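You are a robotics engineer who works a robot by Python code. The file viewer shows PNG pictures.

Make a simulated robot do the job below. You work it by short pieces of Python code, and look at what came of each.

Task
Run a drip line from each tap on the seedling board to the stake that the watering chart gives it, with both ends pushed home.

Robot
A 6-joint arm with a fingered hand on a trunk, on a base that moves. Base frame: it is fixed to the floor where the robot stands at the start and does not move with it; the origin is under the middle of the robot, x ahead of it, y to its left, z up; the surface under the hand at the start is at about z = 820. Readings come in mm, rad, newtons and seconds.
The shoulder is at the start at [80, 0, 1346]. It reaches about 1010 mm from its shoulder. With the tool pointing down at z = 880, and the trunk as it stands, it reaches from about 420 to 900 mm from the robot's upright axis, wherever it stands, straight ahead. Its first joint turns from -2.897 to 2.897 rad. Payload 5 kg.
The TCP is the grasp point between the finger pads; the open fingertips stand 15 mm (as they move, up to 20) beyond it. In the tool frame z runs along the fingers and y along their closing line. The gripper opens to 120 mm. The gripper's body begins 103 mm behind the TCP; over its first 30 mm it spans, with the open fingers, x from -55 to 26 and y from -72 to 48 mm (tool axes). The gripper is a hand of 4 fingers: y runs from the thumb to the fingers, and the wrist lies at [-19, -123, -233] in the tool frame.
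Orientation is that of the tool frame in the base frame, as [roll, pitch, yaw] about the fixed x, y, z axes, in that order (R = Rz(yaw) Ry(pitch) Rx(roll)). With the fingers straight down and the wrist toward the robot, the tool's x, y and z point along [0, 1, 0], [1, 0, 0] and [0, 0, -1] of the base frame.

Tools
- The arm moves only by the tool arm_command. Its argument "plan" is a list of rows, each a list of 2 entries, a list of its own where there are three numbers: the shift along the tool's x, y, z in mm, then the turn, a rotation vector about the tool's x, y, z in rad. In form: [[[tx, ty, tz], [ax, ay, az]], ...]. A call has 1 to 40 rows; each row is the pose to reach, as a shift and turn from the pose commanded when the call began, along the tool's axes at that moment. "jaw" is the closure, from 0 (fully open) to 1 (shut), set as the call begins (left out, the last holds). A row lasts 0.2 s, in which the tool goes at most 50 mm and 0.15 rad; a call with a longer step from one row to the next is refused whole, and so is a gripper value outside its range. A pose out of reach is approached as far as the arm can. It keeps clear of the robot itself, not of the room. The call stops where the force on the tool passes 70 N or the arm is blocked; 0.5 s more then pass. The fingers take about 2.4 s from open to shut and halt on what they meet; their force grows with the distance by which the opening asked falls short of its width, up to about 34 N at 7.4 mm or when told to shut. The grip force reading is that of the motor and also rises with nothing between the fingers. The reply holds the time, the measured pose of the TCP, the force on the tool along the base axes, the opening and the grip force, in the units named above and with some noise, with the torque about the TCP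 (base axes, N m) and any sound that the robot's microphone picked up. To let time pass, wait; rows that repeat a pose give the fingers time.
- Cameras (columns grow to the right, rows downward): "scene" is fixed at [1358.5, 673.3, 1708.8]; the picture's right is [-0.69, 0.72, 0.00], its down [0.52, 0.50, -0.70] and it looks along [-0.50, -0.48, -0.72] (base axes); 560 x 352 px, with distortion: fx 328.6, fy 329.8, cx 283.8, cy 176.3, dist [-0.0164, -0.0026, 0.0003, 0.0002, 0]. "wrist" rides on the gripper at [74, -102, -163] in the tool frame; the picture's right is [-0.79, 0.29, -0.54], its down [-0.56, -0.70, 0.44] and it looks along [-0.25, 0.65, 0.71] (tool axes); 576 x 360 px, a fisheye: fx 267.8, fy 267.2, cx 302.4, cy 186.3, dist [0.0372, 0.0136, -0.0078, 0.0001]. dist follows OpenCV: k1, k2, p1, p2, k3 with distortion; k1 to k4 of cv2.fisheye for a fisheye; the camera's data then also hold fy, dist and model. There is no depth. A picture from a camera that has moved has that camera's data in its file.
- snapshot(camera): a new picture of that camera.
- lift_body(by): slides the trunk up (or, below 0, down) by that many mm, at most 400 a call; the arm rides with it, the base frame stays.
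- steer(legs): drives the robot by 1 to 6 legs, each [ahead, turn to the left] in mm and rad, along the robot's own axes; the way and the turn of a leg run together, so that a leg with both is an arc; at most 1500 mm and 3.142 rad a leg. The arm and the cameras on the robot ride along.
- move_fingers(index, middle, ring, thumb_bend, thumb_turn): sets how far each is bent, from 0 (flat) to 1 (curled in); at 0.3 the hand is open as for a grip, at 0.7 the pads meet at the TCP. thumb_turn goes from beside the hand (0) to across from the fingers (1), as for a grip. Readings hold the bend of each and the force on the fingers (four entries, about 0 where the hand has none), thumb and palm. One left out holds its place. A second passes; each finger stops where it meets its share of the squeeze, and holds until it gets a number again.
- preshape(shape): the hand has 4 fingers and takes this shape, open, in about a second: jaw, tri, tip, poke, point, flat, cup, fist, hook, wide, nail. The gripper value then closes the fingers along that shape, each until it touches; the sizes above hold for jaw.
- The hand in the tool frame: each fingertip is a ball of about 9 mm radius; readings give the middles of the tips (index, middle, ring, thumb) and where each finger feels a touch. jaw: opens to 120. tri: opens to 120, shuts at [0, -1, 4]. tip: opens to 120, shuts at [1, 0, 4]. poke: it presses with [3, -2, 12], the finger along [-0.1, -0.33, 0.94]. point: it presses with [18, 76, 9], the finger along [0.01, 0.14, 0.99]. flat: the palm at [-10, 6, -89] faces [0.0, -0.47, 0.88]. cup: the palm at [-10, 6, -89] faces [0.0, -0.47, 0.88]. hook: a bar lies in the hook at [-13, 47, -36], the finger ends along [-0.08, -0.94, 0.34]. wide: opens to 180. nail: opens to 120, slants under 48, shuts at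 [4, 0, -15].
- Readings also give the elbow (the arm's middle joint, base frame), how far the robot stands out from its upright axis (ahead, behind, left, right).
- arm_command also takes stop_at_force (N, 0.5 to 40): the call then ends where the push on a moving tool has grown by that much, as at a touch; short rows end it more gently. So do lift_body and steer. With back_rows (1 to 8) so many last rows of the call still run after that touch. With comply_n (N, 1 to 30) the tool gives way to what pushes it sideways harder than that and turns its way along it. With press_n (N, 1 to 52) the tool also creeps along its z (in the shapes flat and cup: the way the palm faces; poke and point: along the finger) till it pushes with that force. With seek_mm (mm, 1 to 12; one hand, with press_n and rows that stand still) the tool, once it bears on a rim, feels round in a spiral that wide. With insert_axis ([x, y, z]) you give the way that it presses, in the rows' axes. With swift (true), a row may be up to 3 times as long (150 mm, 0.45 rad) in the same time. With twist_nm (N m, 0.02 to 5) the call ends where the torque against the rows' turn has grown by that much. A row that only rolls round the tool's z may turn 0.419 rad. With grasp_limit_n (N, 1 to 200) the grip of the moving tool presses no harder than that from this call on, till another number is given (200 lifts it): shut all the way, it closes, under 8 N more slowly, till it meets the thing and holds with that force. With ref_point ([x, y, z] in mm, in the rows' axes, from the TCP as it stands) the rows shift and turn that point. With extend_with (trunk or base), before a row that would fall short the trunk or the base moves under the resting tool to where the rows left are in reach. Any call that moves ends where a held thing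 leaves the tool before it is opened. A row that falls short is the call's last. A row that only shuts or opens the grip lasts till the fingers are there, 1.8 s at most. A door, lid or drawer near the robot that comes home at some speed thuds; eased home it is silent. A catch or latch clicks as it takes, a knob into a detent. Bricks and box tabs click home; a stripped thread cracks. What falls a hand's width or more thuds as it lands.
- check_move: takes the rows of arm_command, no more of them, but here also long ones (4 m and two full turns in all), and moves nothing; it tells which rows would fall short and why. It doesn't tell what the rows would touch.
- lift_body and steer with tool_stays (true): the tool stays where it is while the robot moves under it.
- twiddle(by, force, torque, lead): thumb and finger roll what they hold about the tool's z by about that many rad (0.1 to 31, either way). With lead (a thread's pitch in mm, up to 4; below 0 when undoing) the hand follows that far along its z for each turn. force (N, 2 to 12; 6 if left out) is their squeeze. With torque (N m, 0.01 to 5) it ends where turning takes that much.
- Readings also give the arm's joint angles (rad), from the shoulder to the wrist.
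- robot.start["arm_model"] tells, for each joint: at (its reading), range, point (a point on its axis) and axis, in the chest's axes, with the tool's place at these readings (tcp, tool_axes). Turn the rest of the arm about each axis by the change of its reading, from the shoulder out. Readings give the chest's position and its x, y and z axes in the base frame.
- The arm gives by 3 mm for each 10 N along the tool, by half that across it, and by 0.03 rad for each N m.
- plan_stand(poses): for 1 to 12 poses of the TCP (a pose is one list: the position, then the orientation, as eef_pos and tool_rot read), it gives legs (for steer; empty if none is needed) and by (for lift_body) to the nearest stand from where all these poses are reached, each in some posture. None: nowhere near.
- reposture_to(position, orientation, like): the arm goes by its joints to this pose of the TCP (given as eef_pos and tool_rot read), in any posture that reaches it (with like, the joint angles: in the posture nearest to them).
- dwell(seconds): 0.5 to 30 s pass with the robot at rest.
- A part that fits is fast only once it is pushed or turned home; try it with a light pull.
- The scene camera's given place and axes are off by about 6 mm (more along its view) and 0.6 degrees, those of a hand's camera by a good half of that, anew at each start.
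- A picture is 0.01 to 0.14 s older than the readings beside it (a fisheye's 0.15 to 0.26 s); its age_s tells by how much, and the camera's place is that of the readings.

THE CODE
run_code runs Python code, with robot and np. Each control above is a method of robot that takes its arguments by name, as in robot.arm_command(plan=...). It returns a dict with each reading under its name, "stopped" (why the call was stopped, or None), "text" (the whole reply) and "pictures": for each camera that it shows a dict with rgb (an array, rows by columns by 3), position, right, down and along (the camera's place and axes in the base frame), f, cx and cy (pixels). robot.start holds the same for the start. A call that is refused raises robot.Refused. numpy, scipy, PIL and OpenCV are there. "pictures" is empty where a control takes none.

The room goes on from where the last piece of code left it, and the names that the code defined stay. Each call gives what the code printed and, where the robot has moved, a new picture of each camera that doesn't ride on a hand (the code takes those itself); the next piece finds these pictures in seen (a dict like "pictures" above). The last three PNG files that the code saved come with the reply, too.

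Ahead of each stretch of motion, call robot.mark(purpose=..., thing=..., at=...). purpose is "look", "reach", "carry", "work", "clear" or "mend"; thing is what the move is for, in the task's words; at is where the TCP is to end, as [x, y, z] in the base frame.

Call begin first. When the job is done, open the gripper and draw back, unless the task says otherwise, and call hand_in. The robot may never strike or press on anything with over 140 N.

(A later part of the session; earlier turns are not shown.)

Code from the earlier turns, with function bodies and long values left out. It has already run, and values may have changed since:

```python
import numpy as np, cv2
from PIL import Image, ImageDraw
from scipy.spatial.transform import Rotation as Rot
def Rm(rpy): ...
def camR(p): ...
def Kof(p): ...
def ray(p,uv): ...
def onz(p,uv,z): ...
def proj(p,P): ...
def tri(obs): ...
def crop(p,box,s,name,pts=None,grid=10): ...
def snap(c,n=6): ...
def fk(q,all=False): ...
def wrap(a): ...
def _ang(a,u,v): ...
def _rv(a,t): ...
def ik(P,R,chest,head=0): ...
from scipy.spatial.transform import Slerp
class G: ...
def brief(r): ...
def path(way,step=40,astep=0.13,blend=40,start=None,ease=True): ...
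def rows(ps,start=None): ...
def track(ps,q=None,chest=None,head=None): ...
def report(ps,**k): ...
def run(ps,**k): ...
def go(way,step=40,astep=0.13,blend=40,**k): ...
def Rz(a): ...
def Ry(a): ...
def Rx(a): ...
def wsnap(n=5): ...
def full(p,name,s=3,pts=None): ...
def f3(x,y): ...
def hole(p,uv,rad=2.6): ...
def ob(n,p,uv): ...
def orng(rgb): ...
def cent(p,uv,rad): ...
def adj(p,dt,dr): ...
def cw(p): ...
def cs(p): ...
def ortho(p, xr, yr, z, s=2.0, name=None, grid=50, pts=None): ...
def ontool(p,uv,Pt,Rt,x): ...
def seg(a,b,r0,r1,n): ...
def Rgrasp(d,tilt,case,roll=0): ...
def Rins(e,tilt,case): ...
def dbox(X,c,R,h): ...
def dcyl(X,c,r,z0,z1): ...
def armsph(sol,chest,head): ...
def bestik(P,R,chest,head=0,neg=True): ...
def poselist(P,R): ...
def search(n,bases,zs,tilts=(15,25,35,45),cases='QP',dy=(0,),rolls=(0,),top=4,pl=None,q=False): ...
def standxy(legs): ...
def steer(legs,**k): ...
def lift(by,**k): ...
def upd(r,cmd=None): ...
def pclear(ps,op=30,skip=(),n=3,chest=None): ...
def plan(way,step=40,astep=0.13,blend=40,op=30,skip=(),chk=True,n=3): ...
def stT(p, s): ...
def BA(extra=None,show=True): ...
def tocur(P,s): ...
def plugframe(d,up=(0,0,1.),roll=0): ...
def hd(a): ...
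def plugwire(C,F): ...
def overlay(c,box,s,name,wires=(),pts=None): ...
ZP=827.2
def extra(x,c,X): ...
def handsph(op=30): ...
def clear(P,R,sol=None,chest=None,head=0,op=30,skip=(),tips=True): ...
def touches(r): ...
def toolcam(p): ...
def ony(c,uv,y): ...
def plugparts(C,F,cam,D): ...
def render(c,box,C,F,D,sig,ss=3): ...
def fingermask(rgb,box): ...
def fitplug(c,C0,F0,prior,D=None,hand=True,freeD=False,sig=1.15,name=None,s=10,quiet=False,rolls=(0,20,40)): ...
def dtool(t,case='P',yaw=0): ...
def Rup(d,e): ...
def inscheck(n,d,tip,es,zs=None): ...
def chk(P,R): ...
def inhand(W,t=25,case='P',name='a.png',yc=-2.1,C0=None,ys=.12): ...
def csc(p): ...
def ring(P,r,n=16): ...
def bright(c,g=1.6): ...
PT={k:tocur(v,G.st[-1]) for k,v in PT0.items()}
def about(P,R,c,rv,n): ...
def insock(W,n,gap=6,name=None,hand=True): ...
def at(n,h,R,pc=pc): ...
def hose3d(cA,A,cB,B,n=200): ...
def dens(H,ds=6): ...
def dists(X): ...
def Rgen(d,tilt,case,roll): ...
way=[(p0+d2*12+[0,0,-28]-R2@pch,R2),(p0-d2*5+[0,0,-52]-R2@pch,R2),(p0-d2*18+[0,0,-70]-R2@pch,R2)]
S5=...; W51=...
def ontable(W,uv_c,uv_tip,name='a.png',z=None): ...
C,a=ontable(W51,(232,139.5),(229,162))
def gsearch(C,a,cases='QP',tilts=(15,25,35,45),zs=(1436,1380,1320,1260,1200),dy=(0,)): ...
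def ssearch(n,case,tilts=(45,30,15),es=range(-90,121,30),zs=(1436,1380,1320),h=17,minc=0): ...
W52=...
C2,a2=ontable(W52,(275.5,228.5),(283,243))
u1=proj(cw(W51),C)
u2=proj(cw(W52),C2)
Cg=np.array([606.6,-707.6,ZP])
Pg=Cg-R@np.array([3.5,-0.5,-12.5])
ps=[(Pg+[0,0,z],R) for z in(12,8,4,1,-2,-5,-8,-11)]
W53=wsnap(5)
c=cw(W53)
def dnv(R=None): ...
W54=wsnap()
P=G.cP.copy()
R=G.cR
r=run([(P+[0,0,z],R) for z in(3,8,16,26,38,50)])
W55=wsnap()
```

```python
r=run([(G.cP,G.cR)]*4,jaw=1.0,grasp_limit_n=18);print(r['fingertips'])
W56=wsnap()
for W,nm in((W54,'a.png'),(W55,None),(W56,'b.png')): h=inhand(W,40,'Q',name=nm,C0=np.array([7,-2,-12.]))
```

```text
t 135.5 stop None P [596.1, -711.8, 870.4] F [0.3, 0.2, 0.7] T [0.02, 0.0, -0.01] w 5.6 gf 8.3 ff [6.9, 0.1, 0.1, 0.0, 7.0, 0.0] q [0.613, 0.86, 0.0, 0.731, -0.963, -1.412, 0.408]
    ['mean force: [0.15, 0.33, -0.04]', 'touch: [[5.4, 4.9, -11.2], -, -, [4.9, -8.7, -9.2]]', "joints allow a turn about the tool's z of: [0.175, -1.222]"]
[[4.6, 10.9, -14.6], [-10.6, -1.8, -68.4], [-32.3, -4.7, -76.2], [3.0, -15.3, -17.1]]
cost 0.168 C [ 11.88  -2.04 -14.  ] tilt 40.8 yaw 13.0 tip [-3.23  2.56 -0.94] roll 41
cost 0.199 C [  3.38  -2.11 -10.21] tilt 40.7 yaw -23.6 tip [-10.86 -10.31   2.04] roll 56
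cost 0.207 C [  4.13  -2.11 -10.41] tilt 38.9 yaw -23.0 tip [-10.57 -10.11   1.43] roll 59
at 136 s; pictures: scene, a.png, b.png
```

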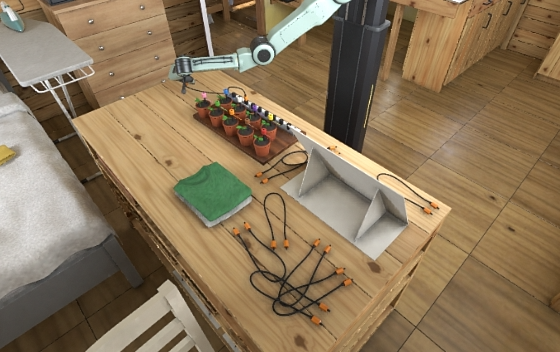

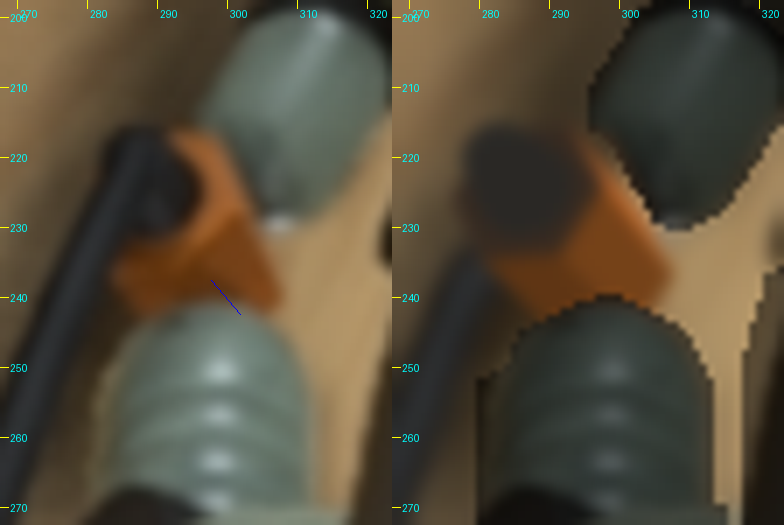

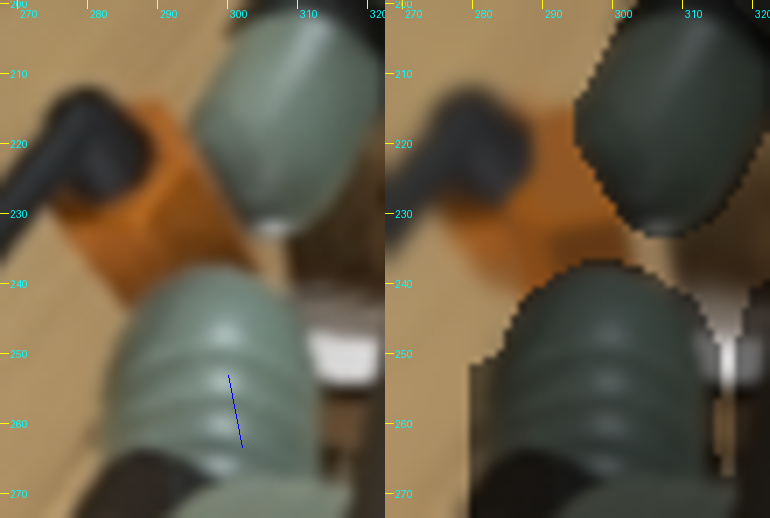

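```python
S=snap('scene',8); W=wsnap(6)
full(S,'a.png',3); full(W,'b.png',3)
crop(bright(W) if False else W,(230,170,370,290),8,'c.png')
print(G.P,G.cP,G.R); print(G.r['text'])
```

```text
[ 596.1 -711.8  870.4] [ 597.5 -712.8  873.7] [[ 0.66  0.36 -0.66]
 [ 0.25 -0.93 -0.25]
 [-0.71  0.   -0.7 ]]
time_s: 135.5
eef_pos: [596.1, -711.8, 870.4]
tool_rot: [3.137, 0.789, 0.36]
ft_force: [0.3, 0.2, 0.7]
mean force: [0.15, 0.33, -0.04]
torque: [0.02, 0.0, -0.01]
grip_width: 5.6
gripper_force: 8.3
shape: nail
bend: [0.75, 1.0, 1.0, 0.48, 1.0]
finger forces: [6.9, 0.1, 0.1, 0.0, 7.0, 0.0]
fingertips: [[4.6, 10.9, -14.6], [-10.6, -1.8, -68.4], [-32.3, -4.7, -76.2], [3.0, -15.3, -17.1]]
touch: [[5.4, 4.9, -11.2], -, -, [4.9, -8.7, -9.2]]
joint angles: [0.613, 0.86, 0.0, 0.731, -0.963, -1.412, 0.408]
elbow: [409.0, -352.0, 1077.3]
joints allow a turn about the tool's z of: [0.175, -1.222]
trunk travel left (down, up): [-595.0, 245.0]
robot x, y, heading: [59.0, -163.9, 0.01]
stands out: [692.0, 296.0, 338.0, 607.0]
chest position: [55.2, -164.2, 1315.2]
chest axes: [[0.9999, 0.0162, -0.0001], [-0.0162, 0.9999, 0.0001], [0.0001, -0.0001, 1.0]]
at 136 s; pictures: a.png, b.png, c.png
```

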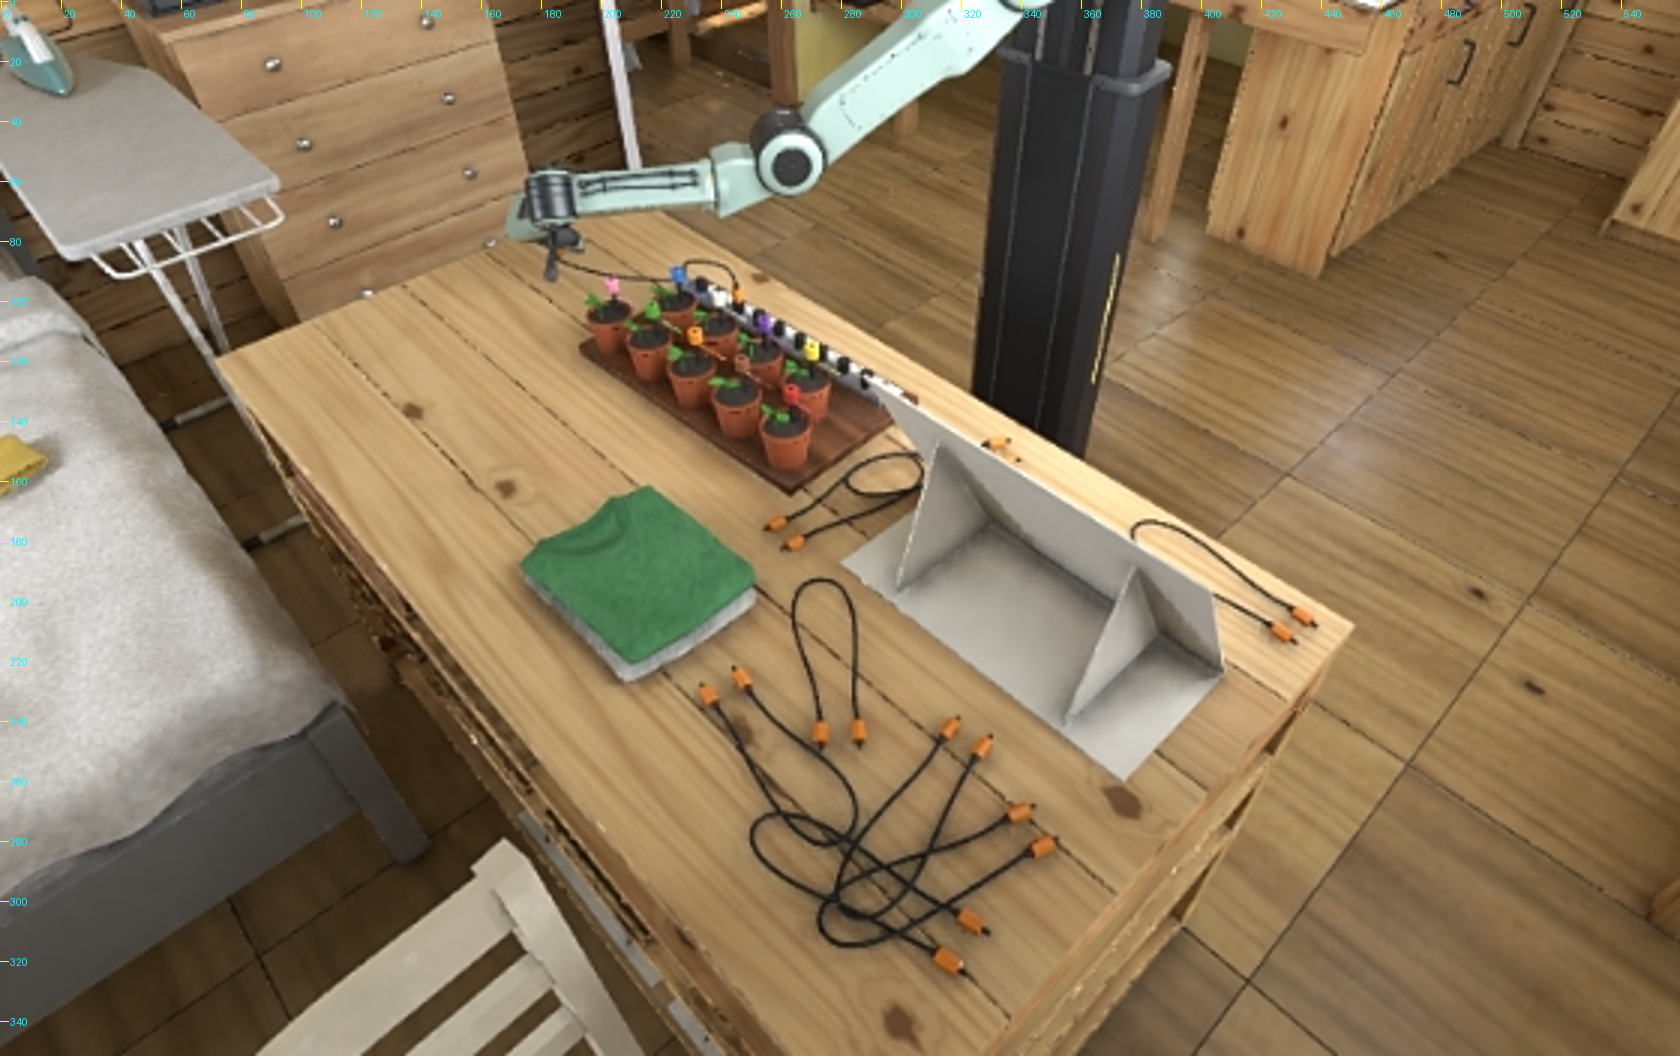

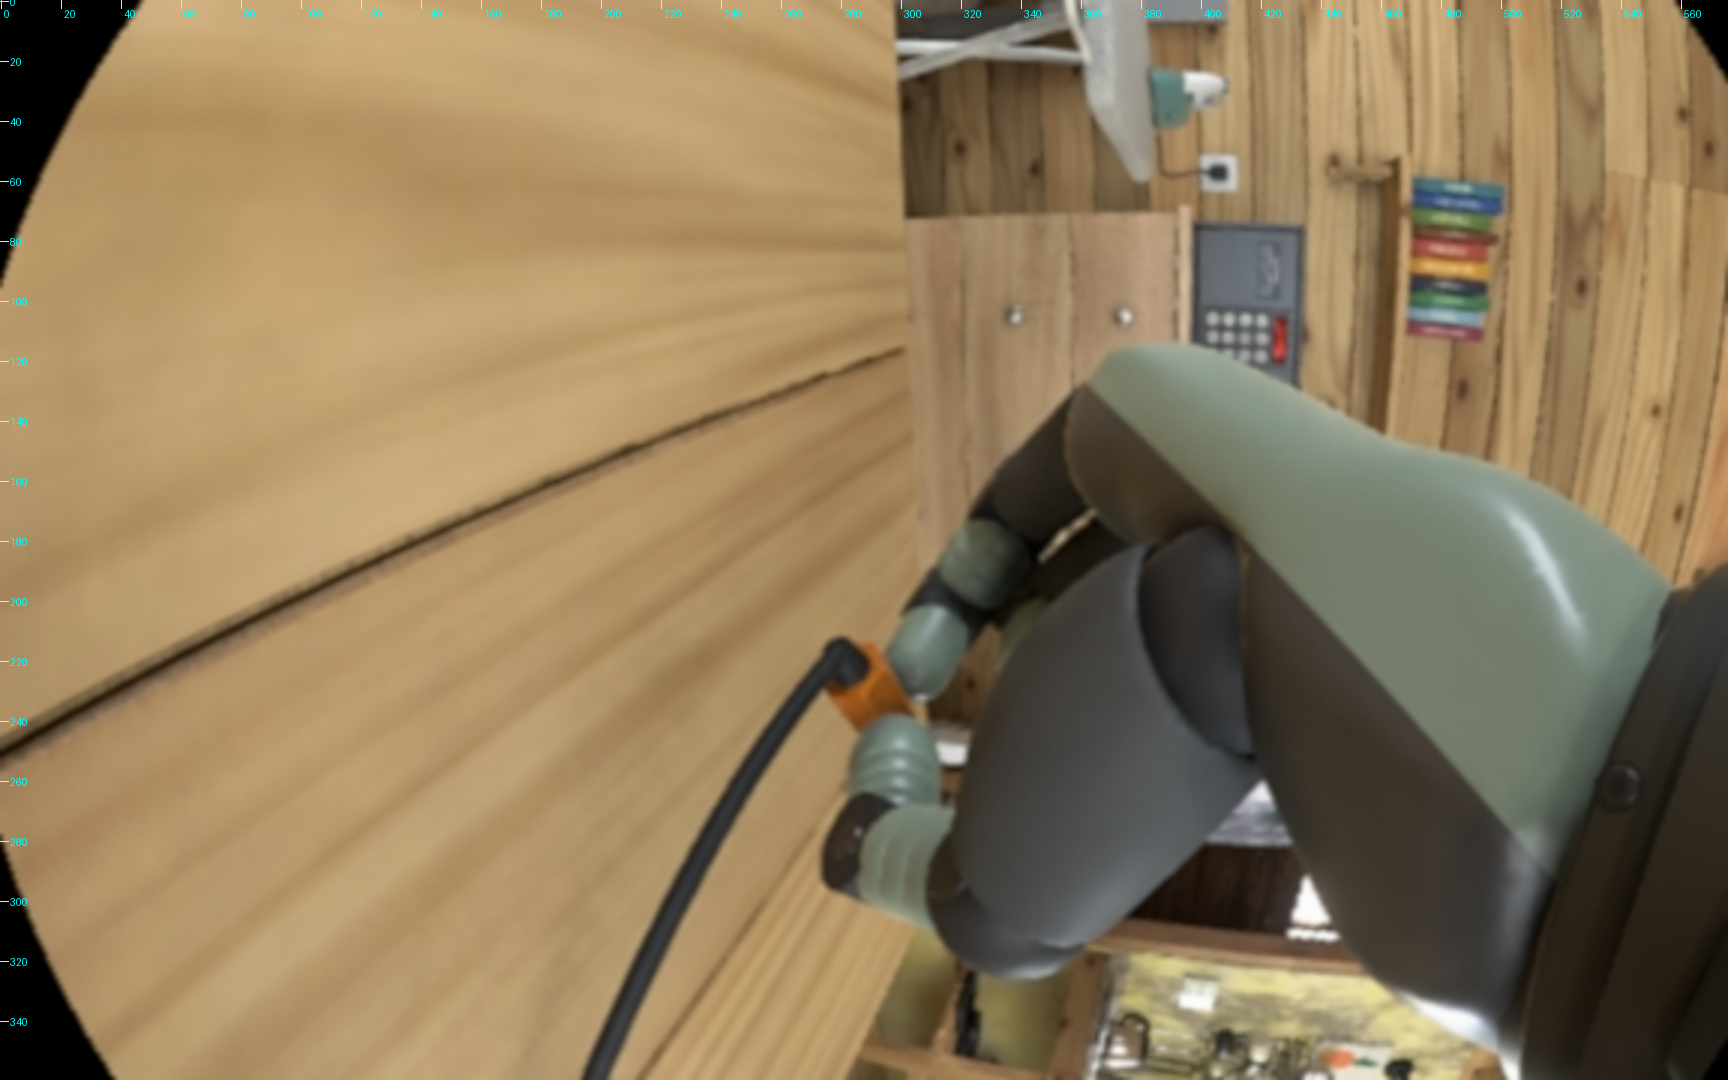

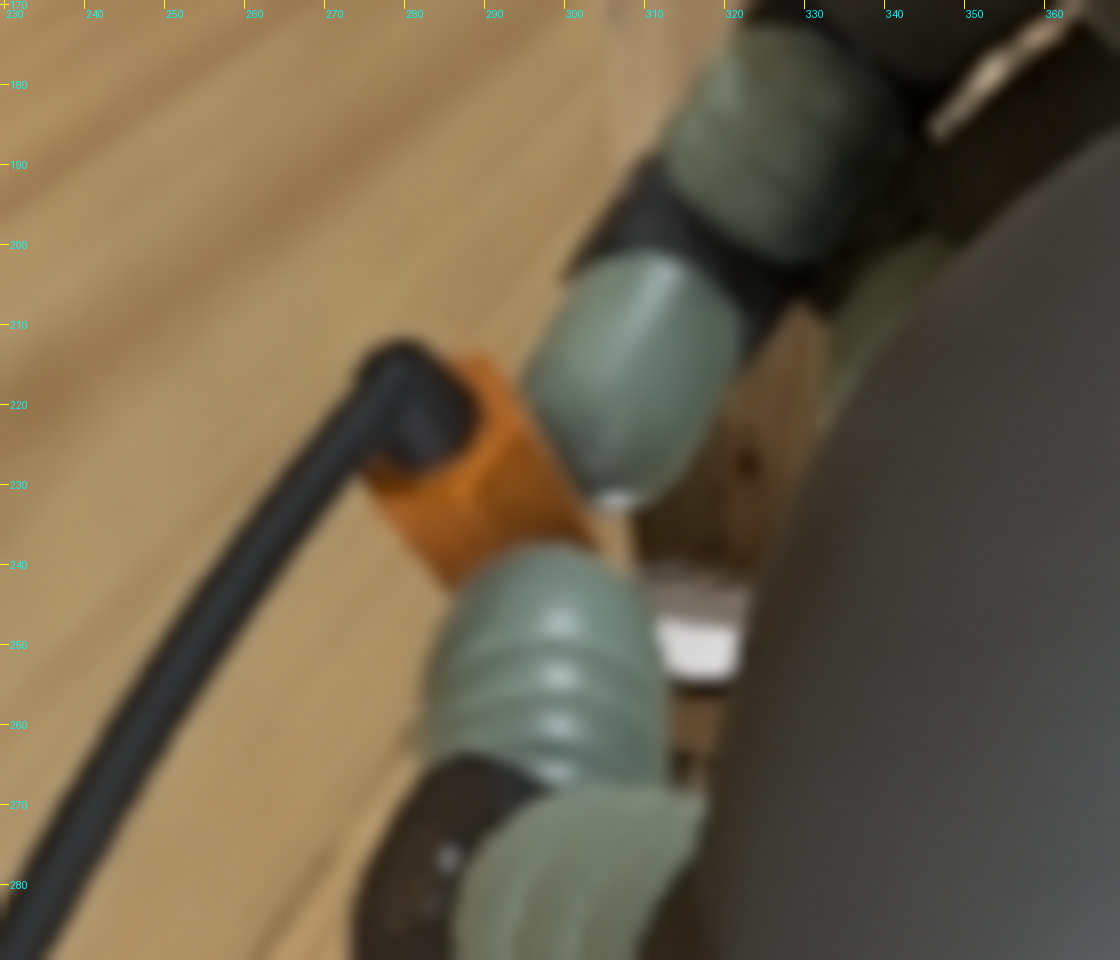

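```python
tc=toolcam(W); print(tc['position'], dtool(45,'Q'), dtool(35,'Q'))
ims=[]
for t in (25,35,45):
  for yaw in (0,-12):
    d=dtool(t,'Q',yaw); C=np.array([5.15,-1.9,-10.2])
    F=plugframe(d,up=np.cross(d,[0,1,0.]),roll=0)
    ims.append(overlay(tc,(262,200,322,260),9,None,[plugwire(C,F)]))
    print(t,yaw,d,proj(tc,[C-d*11,C-d*19,C+d*11,C+d*20.5]).round(1).tolist())
im=Image.new('RGB',(540*3,540*2))
for i,a in enumerate(ims): im.paste(a,(540*(i//2),540*(i%2)))
im.save('a.png')
crop(S,(165,60,215,105),16,'b.png')
```

```text
[  69.01  -95.82 -162.88] [-0.71  0.    0.71] [-0.82  0.    0.57]
25 0 [-0.91  0.    0.42] [[288.4, 230.3], [282.1, 223.1], [304.2, 248.1], [310.4, 255.0]]
25 -12 [ -0.91 -12.     0.42] [[330.1, 124.6], [342.6, 80.6], [236.7, 435.7], [191.5, 574.2]]
35 0 [-0.82  0.    0.57] [[290.7, 230.2], [286.2, 222.9], [302.0, 248.1], [306.3, 254.9]]
35 -12 [ -0.82 -12.     0.57] [[331.8, 124.2], [344.9, 79.9], [234.1, 434.4], [187.3, 571.1]]
45 0 [-0.71  0.    0.71] [[293.3, 230.4], [290.7, 223.3], [299.6, 247.8], [302.0, 254.4]]
45 -12 [ -0.71 -12.     0.71] [[333.6, 124.1], [347.5, 79.6], [231.3, 433.1], [182.6, 568.1]]
at 136 s; pictures: a.png, b.png
```

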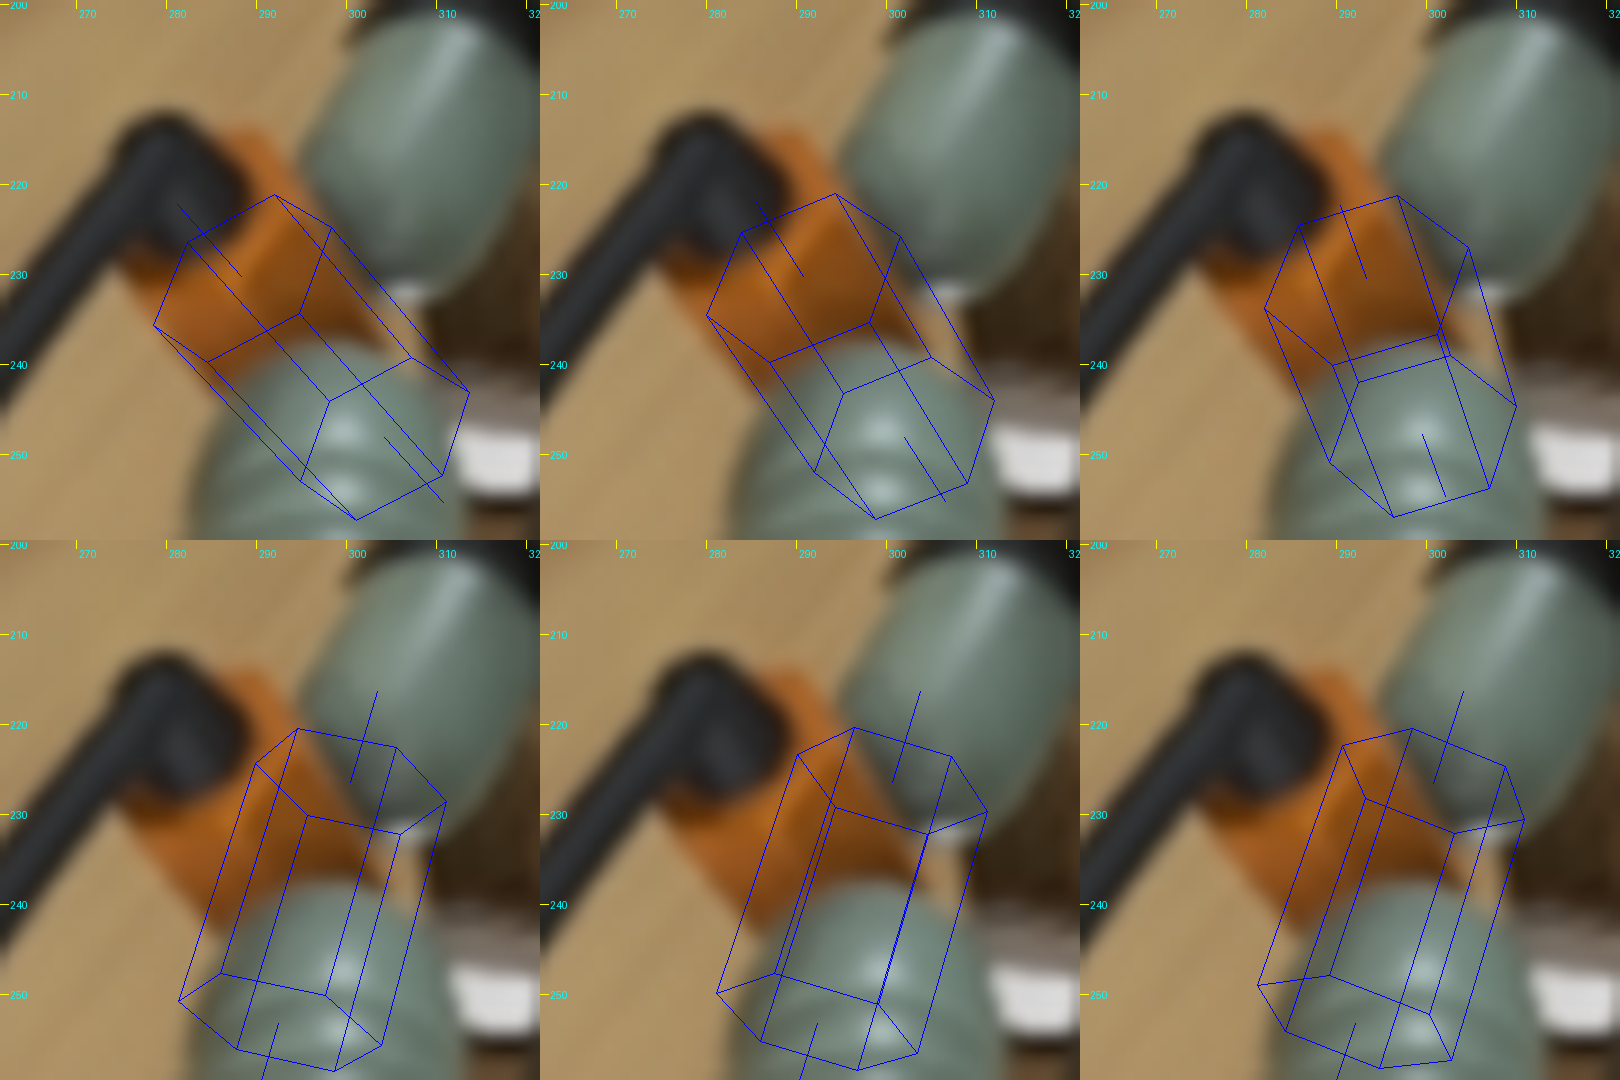

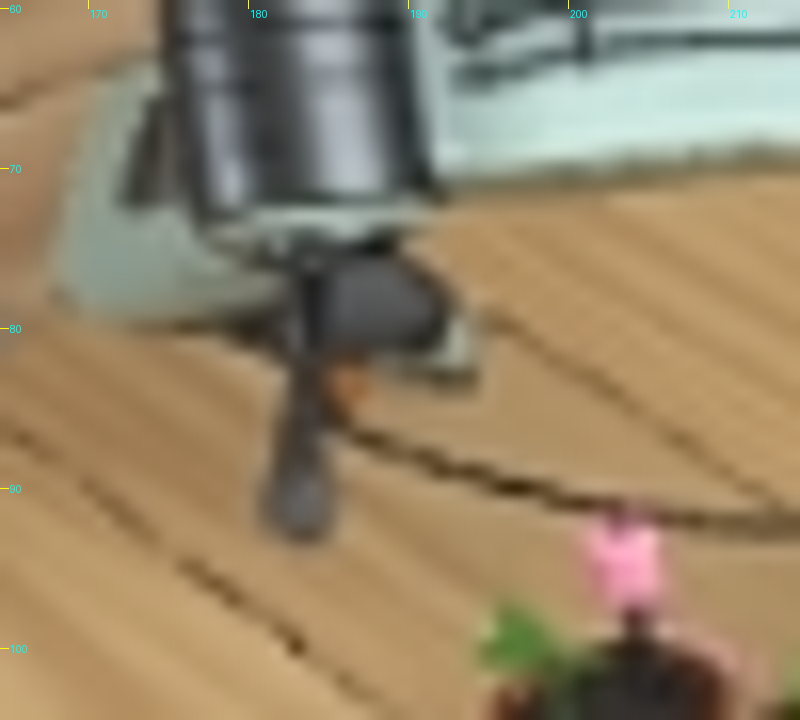

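```python
C,d,tip=inhand(W,33,'Q','a.png',yc=-1.9,C0=np.array([10,-1.9,-13.5]),ys=0.01)
print(C,d,tip)
ims=[]
for t in (28,33,38):
  for s_ in (5,7):
    d=dtool(t,'Q'); C_=np.array([5.15,-1.9,-10.2])-d*s_
    F=plugframe(d,up=np.cross(d,[0,1,0.]),roll=0)
    ims.append(overlay(tc,(262,200,322,260),9,None,[plugwire(C_,F)]))
im=Image.new('RGB',(540*3,540*2))
for i,a in enumerate(ims): im.paste(a,(540*(i//2),540*(i%2)))
im.save('b.png')
```

```text
cost 0.214 C [ 11.42  -1.89 -14.18] tilt 25.9 yaw 0.0 tip [-7.02 -1.88 -5.22] roll 25
[ 11.42  -1.89 -14.18] [-0.9   0.    0.44] [-7.02 -1.88 -5.22]
at 136 s; pictures: a.png, b.png
```

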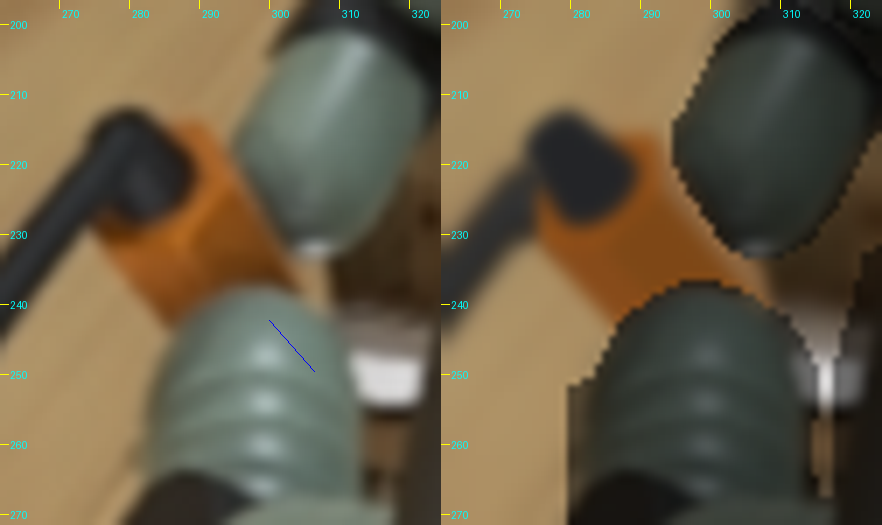

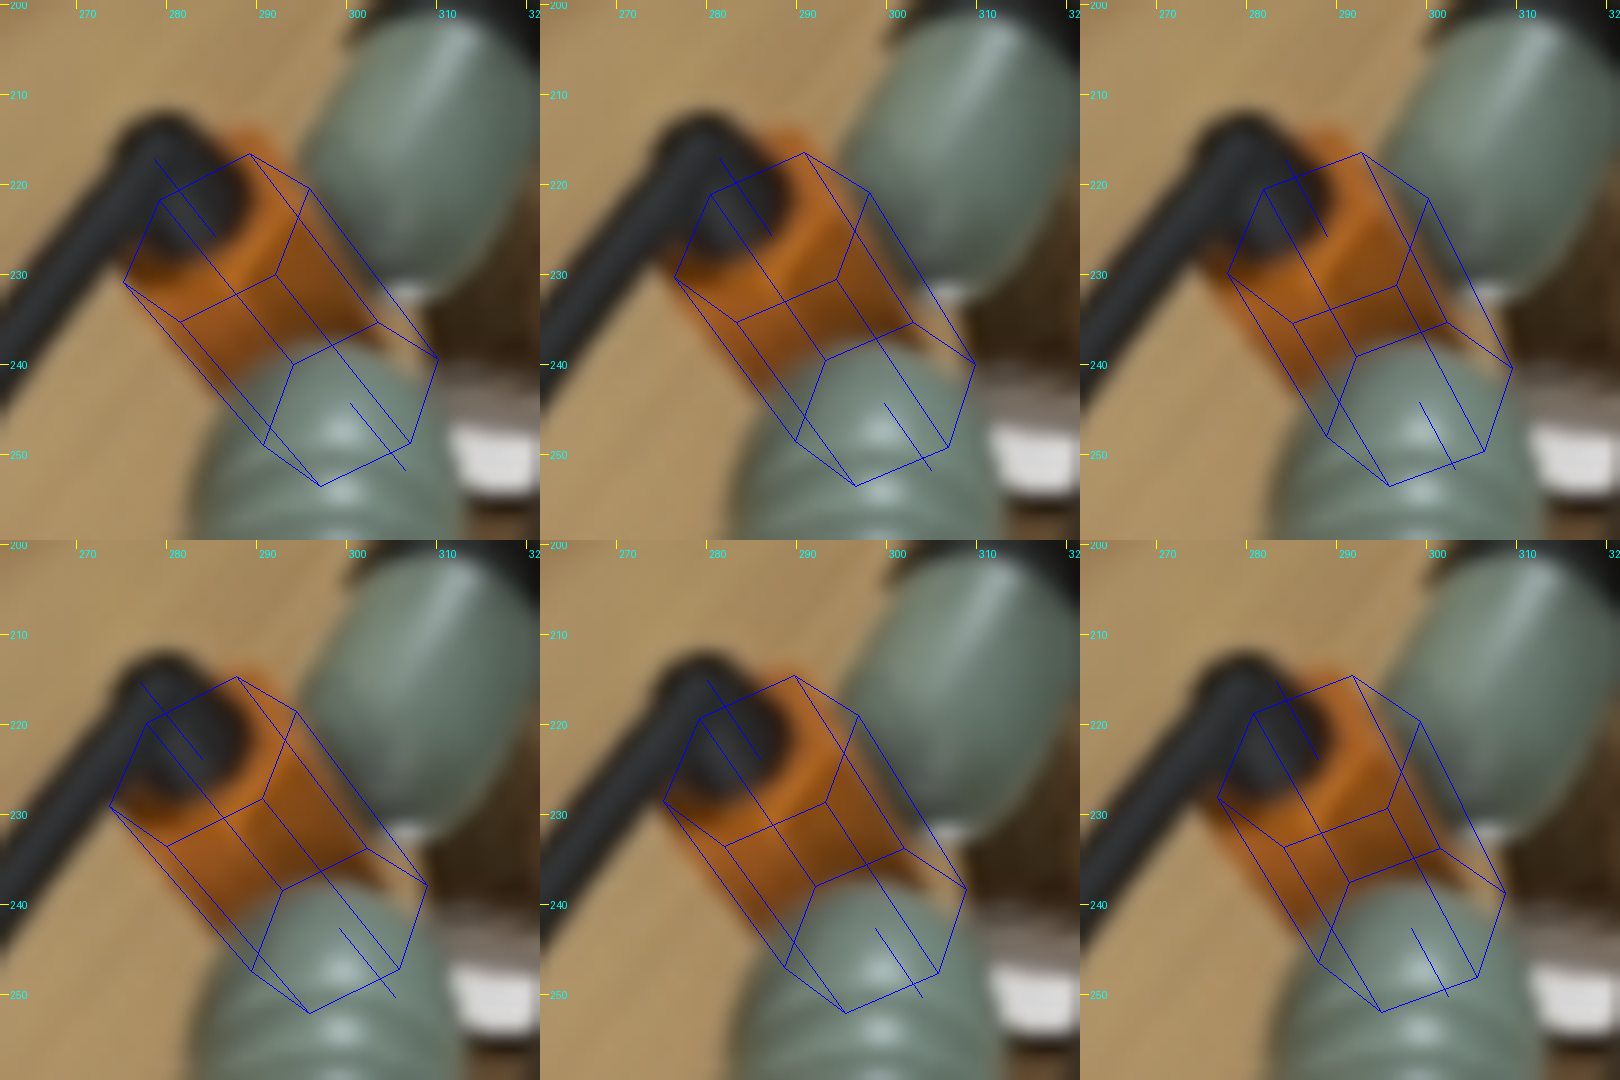

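```python
dq=dtool(32,'Q'); pin=np.array([5.0,-2.0,-10.7]); tipq=pin+13.7*dq
for e in (10,20,30,40):
    R=Rup(dq,e); P=PT['orange']+[0,0,-3.5]-R@tipq
    s=bestik(P,R,G.chest,G.head)
    print(e,np.round(s[0],2),round(s[1],2),[c for c in clear(P,R,s,G.chest,G.head,op=8,skip=('orange',))[:3]])
    R2=Rins(e,62,'Q'); P2=at('orange',25,R2); s=bestik(P2,R2,G.chest,G.head)
    print('   steep',np.round(s[0],2),round(s[1],2),clear(P2,R2,s,G.chest,G.head,op=8,skip=('orange',))[:3])
R=Rup(dq,25);P=PT['orange']+[0,0,12]-R@tipq
sl=Slerp([0,1],Rot.from_matrix([G.cR,R]))
way=[((610,-680,960),sl(.25).as_matrix()),((660,-520,1060),sl(.7).as_matrix()),(P+[0,-40,75],R),(P+[0,0,25],R),(P,R)]
ps=plan(way,step=32,blend=35,op=8,skip=('orange',))
```

```text
10 [ 0.07 -0.05  0.    2.17 -0.51 -1.09  1.69] 0.4 [(1.0, 'white', 'hand'), (3.3, 'pots', 'hand'), (24.9, 'labels', 'hand')]
Traceback (most recent call last):
  File "code95", line 6, in <module>
    R2=Rins(e,62,'Q'); P2=at('orange',25,R2); s=bestik(P2,R2,G.chest,G.head)
                                                ~~~~~~^^^^^^^^^^^^^^^^^^^^^^
ValueError: setting an array element with a sequence. The requested array has an inhomogeneous shape after 2 dimensions. The detected shape was (2, 3) + inhomogeneous part.
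at 136 s; pictures: none, as the robot has not moved
```

```python
for e in (0,10,20,30,40,50,60,70,80,90):
    R=Rup(dq,e); P=PT['orange']+[0,0,-3.5]-R@tipq
    s=bestik(P,R,G.chest,G.head)
    print(e,np.round(s[0],2),round(s[1],2),[c for c in clear(P,R,s,G.chest,G.head,op=8,skip=('orange',))[:3]])
    P2,R2=at('orange',25,Rins(e,62,'Q')); s=bestik(P2,R2,G.chest,G.head)
    print('   steep',np.round(s[0],2),round(s[1],2),clear(P2,R2,s,G.chest,G.head,op=8,skip=('orange',))[:3])
print(handsph(8).round(0).tolist())
```

```text
0 [-0.04 -0.01  0.    2.12 -0.74 -1.23  1.9 ] 0.44 [(-3.4, 'white', 'hand'), (3.3, 'pots', 'hand'), (25.8, 'labels', 'hand')]
   steep [-0.03  0.3   0.    2.07 -0.69 -1.83  1.41] 0.17 [(32.4, 'white', 'hand'), (40.4, 'pots', 'hand'), (50.8, 'brown', 'hand')]
10 [ 0.07 -0.05  0.    2.17 -0.51 -1.09  1.69] 0.4 [(1.0, 'white', 'hand'), (3.3, 'pots', 'hand'), (24.9, 'labels', 'hand')]
   steep [ 0.03  0.26  0.    2.13 -0.56 -1.76  1.26] 0.25 [(37.2, 'white', 'hand'), (40.2, 'pots', 'hand'), (51.8, 'green', 'hand')]
20 [ 0.2  -0.07  0.    2.19 -0.21 -1.    1.41] 0.38 [(1.2, 'white', 'hand'), (4.0, 'pots', 'hand'), (21.7, 'labels', 'hand')]
   steep [ 0.1   0.23  0.    2.17 -0.41 -1.69  1.11] 0.31 [(39.8, 'pots', 'hand'), (42.0, 'white', 'hand'), (42.9, 'green', 'hand')]
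30 [ 0.32 -0.05  0.    2.17  0.11 -0.99  1.11] 0.39 [(6.3, 'pots', 'hand'), (8.5, 'white', 'hand'), (19.0, 'green', 'hand')]
   steep [ 0.17  0.22  0.    2.19 -0.23 -1.65  0.94] 0.36 [(35.7, 'green', 'hand'), (39.6, 'pots', 'hand'), (44.7, 'white', 'hand')]
40 [ 0.43 -0.01  0.    2.13  0.41 -1.05  0.83] 0.44 [(7.9, 'pots', 'hand'), (9.8, 'green', 'hand'), (15.0, 'white', 'hand')]
   steep [ 0.25  0.22  0.    2.19 -0.06 -1.62  0.78] 0.38 [(31.0, 'green', 'hand'), (39.4, 'pots', 'hand'), (47.6, 'white', 'hand')]
50 [ 0.52  0.05  0.    2.06  0.64 -1.15  0.6 ] 0.51 [(0.5, 'green', 'hand'), (9.9, 'pots', 'hand'), (21.6, 'white', 'hand')]
   steep [ 0.33  0.24  0.    2.16  0.12 -1.62  0.61] 0.39 [(29.3, 'green', 'hand'), (39.4, 'pots', 'hand'), (51.6, 'purple', 'hand')]
60 [ 0.58  0.13  0.    1.96  0.82 -1.28  0.43] 0.6 [(-4.8, 'green', 'hand'), (8.0, 'pots', 'hand'), (27.5, 'labels', 'hand')]
   steep [ 0.39  0.27  0.    2.11  0.29 -1.64  0.44] 0.37 [(30.7, 'green', 'hand'), (39.4, 'pots', 'hand'), (52.5, 'purple', 'hand')]
70 [ 0.62  0.21  0.    1.85  0.96 -1.4   0.29] 0.6 [(-0.4, 'green', 'hand'), (7.6, 'pots', 'hand'), (25.7, 'white', 'hand')]
   steep [ 0.45  0.31  0.    2.05  0.44 -1.67  0.29] 0.34 [(35.2, 'green', 'hand'), (39.4, 'pots', 'hand'), (54.8, 'purple', 'hand')]
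80 [ 0.64  0.3   0.    1.71  1.06 -1.53  0.16] 0.48 [(1.3, 'green', 'hand'), (10.4, 'pots', 'hand'), (24.1, 'white', 'hand')]
   steep [ 0.48  0.36  0.    1.97  0.57 -1.71  0.14] 0.29 [(39.4, 'pots', 'hand'), (40.0, 'green', 'hand'), (55.2, 'white', 'hand')]
90 [ 0.64  0.4   0.    1.56  1.13 -1.64  0.04] 0.36 [(7.9, 'green', 'hand'), (14.2, 'pots', 'hand'), (25.7, 'white', 'hand')]
   steep [ 0.51  0.42  0.    1.87  0.68 -1.77 -0.01] 0.24 [(39.4, 'pots', 'hand'), (42.7, 'green', 'hand'), (52.7, 'white', 'hand')]
[[3.0, 12.0, -14.0, 9.0], [4.0, 20.0, -17.0, 9.0], [4.0, 29.0, -20.0, 10.0], [4.0, 29.0, -20.0, 10.0], [5.0, 35.0, -29.0, 10.0], [5.0, 42.0, -37.0, 10.0], [6.0, 48.0, -46.0, 11.0], [6.0, 48.0, -46.0, 11.0], [6.0, 44.0, -58.0, 12.0], [7.0, 40.0, -70.0, 12.0], [8.0, 37.0, -81.0, 12.0], [8.0, 33.0, -93.0, 13.0], [3.0, -12.0, -14.0, 9.0], [3.0, -20.0, -17.0, 10.0], [2.0, -28.0, -20.0, 10.0], [2.0, -36.0, -23.0, 11.0], [2.0, -36.0, -23.0, 11.0], [2.0, -42.0, -34.0, 12.0], [1.0, -47.0, -45.0, 12.0], [1.0, -53.0, -56.0, 13.0], [1.0, -53.0, -56.0, 14.0], [1.0, -50.0, -68.0, 15.0], [0.0, -48.0, -80.0, 16.0], [0.0, -45.0, -92.0, 18.0], [0.0, -42.0, -104.0, 19.0], [0.0, -42.0, -104.0, 19.0], [-5.0, -45.0, -125.0, 22.0], [-14.0, 40.0, -44.0, 11.0], [-14.0, 39.0, -57.0, 12.0], [-14.0, 38.0, -70.0, 12.0], [-14.0, 37.0, -82.0, 12.0], [-14.0, 36.0, -95.0, 13.0], [-14.0, 40.0, -44.0, 11.0], [-13.0, 28.0, -42.0, 10.0], [-13.0, 17.0, -40.0, 10.0], [-12.0, 5.0, -38.0, 9.0], [-11.0, -6.0, -55.0, 9.0], [-36.0, 40.0, -44.0, 11.0], [-36.0, 39.0, -57.0, 12.0], [-36.0, 38.0, -70.0, 12.0], [-36.0, 37.0, -82.0, 12.0], [-36.0, 36.0, -95.0, 13.0], [-36.0, 40.0, -44.0, 11.0], [-35.0, 28.0, -44.0, 10.0], [-35.0, 17.0, -45.0, 10.0], [-34.0, 5.0, -45.0, 9.0], [-33.0, -6.0, -65.0, 9.0], [5.0, 25.0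, -103.0, 20.0], [3.0, 8.0, -114.0, 20.0], [2.0, -10.0, -126.0, 21.0], [0.0, -28.0, -137.0, 22.0], [-2.0, -45.0, -148.0, 22.0], [-17.0, 25.0, -103.0, 20.0], [-17.0, 8.0, -114.0, 20.0], [-17.0, -10.0, -126.0, 21.0], [-17.0, -28.0, -137.0, 22.0], [-17.0, -45.0, -148.0, 22.0], [-40.0, 25.0, -103.0, 20.0], [-38.0, 8.0, -114.0, 20.0], [-36.0, -10.0, -126.0, 21.0], [-35.0, -28.0, -137.0, 22.0], [-33.0, -45.0, -148.0, 22.0], [-19.0, -66.0, -157.0, 36.0], [-19.0, -85.0, -182.0, 37.0], [-19.0, -104.0, -208.0, 39.0], [-19.0, -123.0, -233.0, 40.0], [15.0, -80.0, -175.0, 8.0], [28.0, -86.0, -174.0, 8.0], [40.0, -93.0, -174.0, 8.0], [53.0, -99.0, -173.0, 8.0], [65.0, -106.0, -173.0, 8.0], [78.0, -112.0, -172.0, 8.0], [78.0, -112.0, -172.0, 20.0]]
at 136 s; pictures: none, as the robot has not moved
```

```python
R=Rup(dtool(36,'Q'),33);P=PT['orange']+[0,0,14]-R@tipq
sl=Slerp([0,1],Rot.from_matrix([G.cR,R]))
way=[((606,-690,950),sl(.22).as_matrix()),((650,-540,1065),sl(.65).as_matrix()),(P+[0,-60,90],R),(P+[0,0,40],R),(P,R)]
ps=plan(way,step=32,blend=35,op=8,skip=('orange',))
if ps:
    robot.mark(purpose='carry',thing='drip line from tap 7, to the orange stake',at=P.round().tolist())
    r=run(ps); touches(r)
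    W57=wsnap(6); S57=snap('scene',8)
    full(W57,'a.png',3); crop(S57,(170,50,300,170),10,'b.png')
```

```text
rows 21 margin 0.12 maxdq 0.21 elbow zmin 908 qend [ 0.34  0.01  0.    2.21  0.14 -1.14  1.03]
  clear [(19.7, 'green', 'hand', 20), (27.2, 'pots', 'hand', 20), (27.4, 'white', 'hand', 20)]
t 140.2 stop None P [686.8, -263.3, 960.0] F [0.0, -1.4, -1.3] T [0.1, 0.0, -0.03] w 2.3 gf 18.2 ff [18.9, 0.1, 0.0, 0.0, 18.0, 0.1] q [0.346, -0.003, 0.0, 2.218, 0.155, -1.148, 1.03]
    ['touch: [[9.8, 4.6, -10.3], -, -, [4.3, -5.4, -8.7]]', "joints allow a turn about the tool's z of: [1.047, -2.967]"]
at 140 s; pictures: scene, a.png, b.png
```

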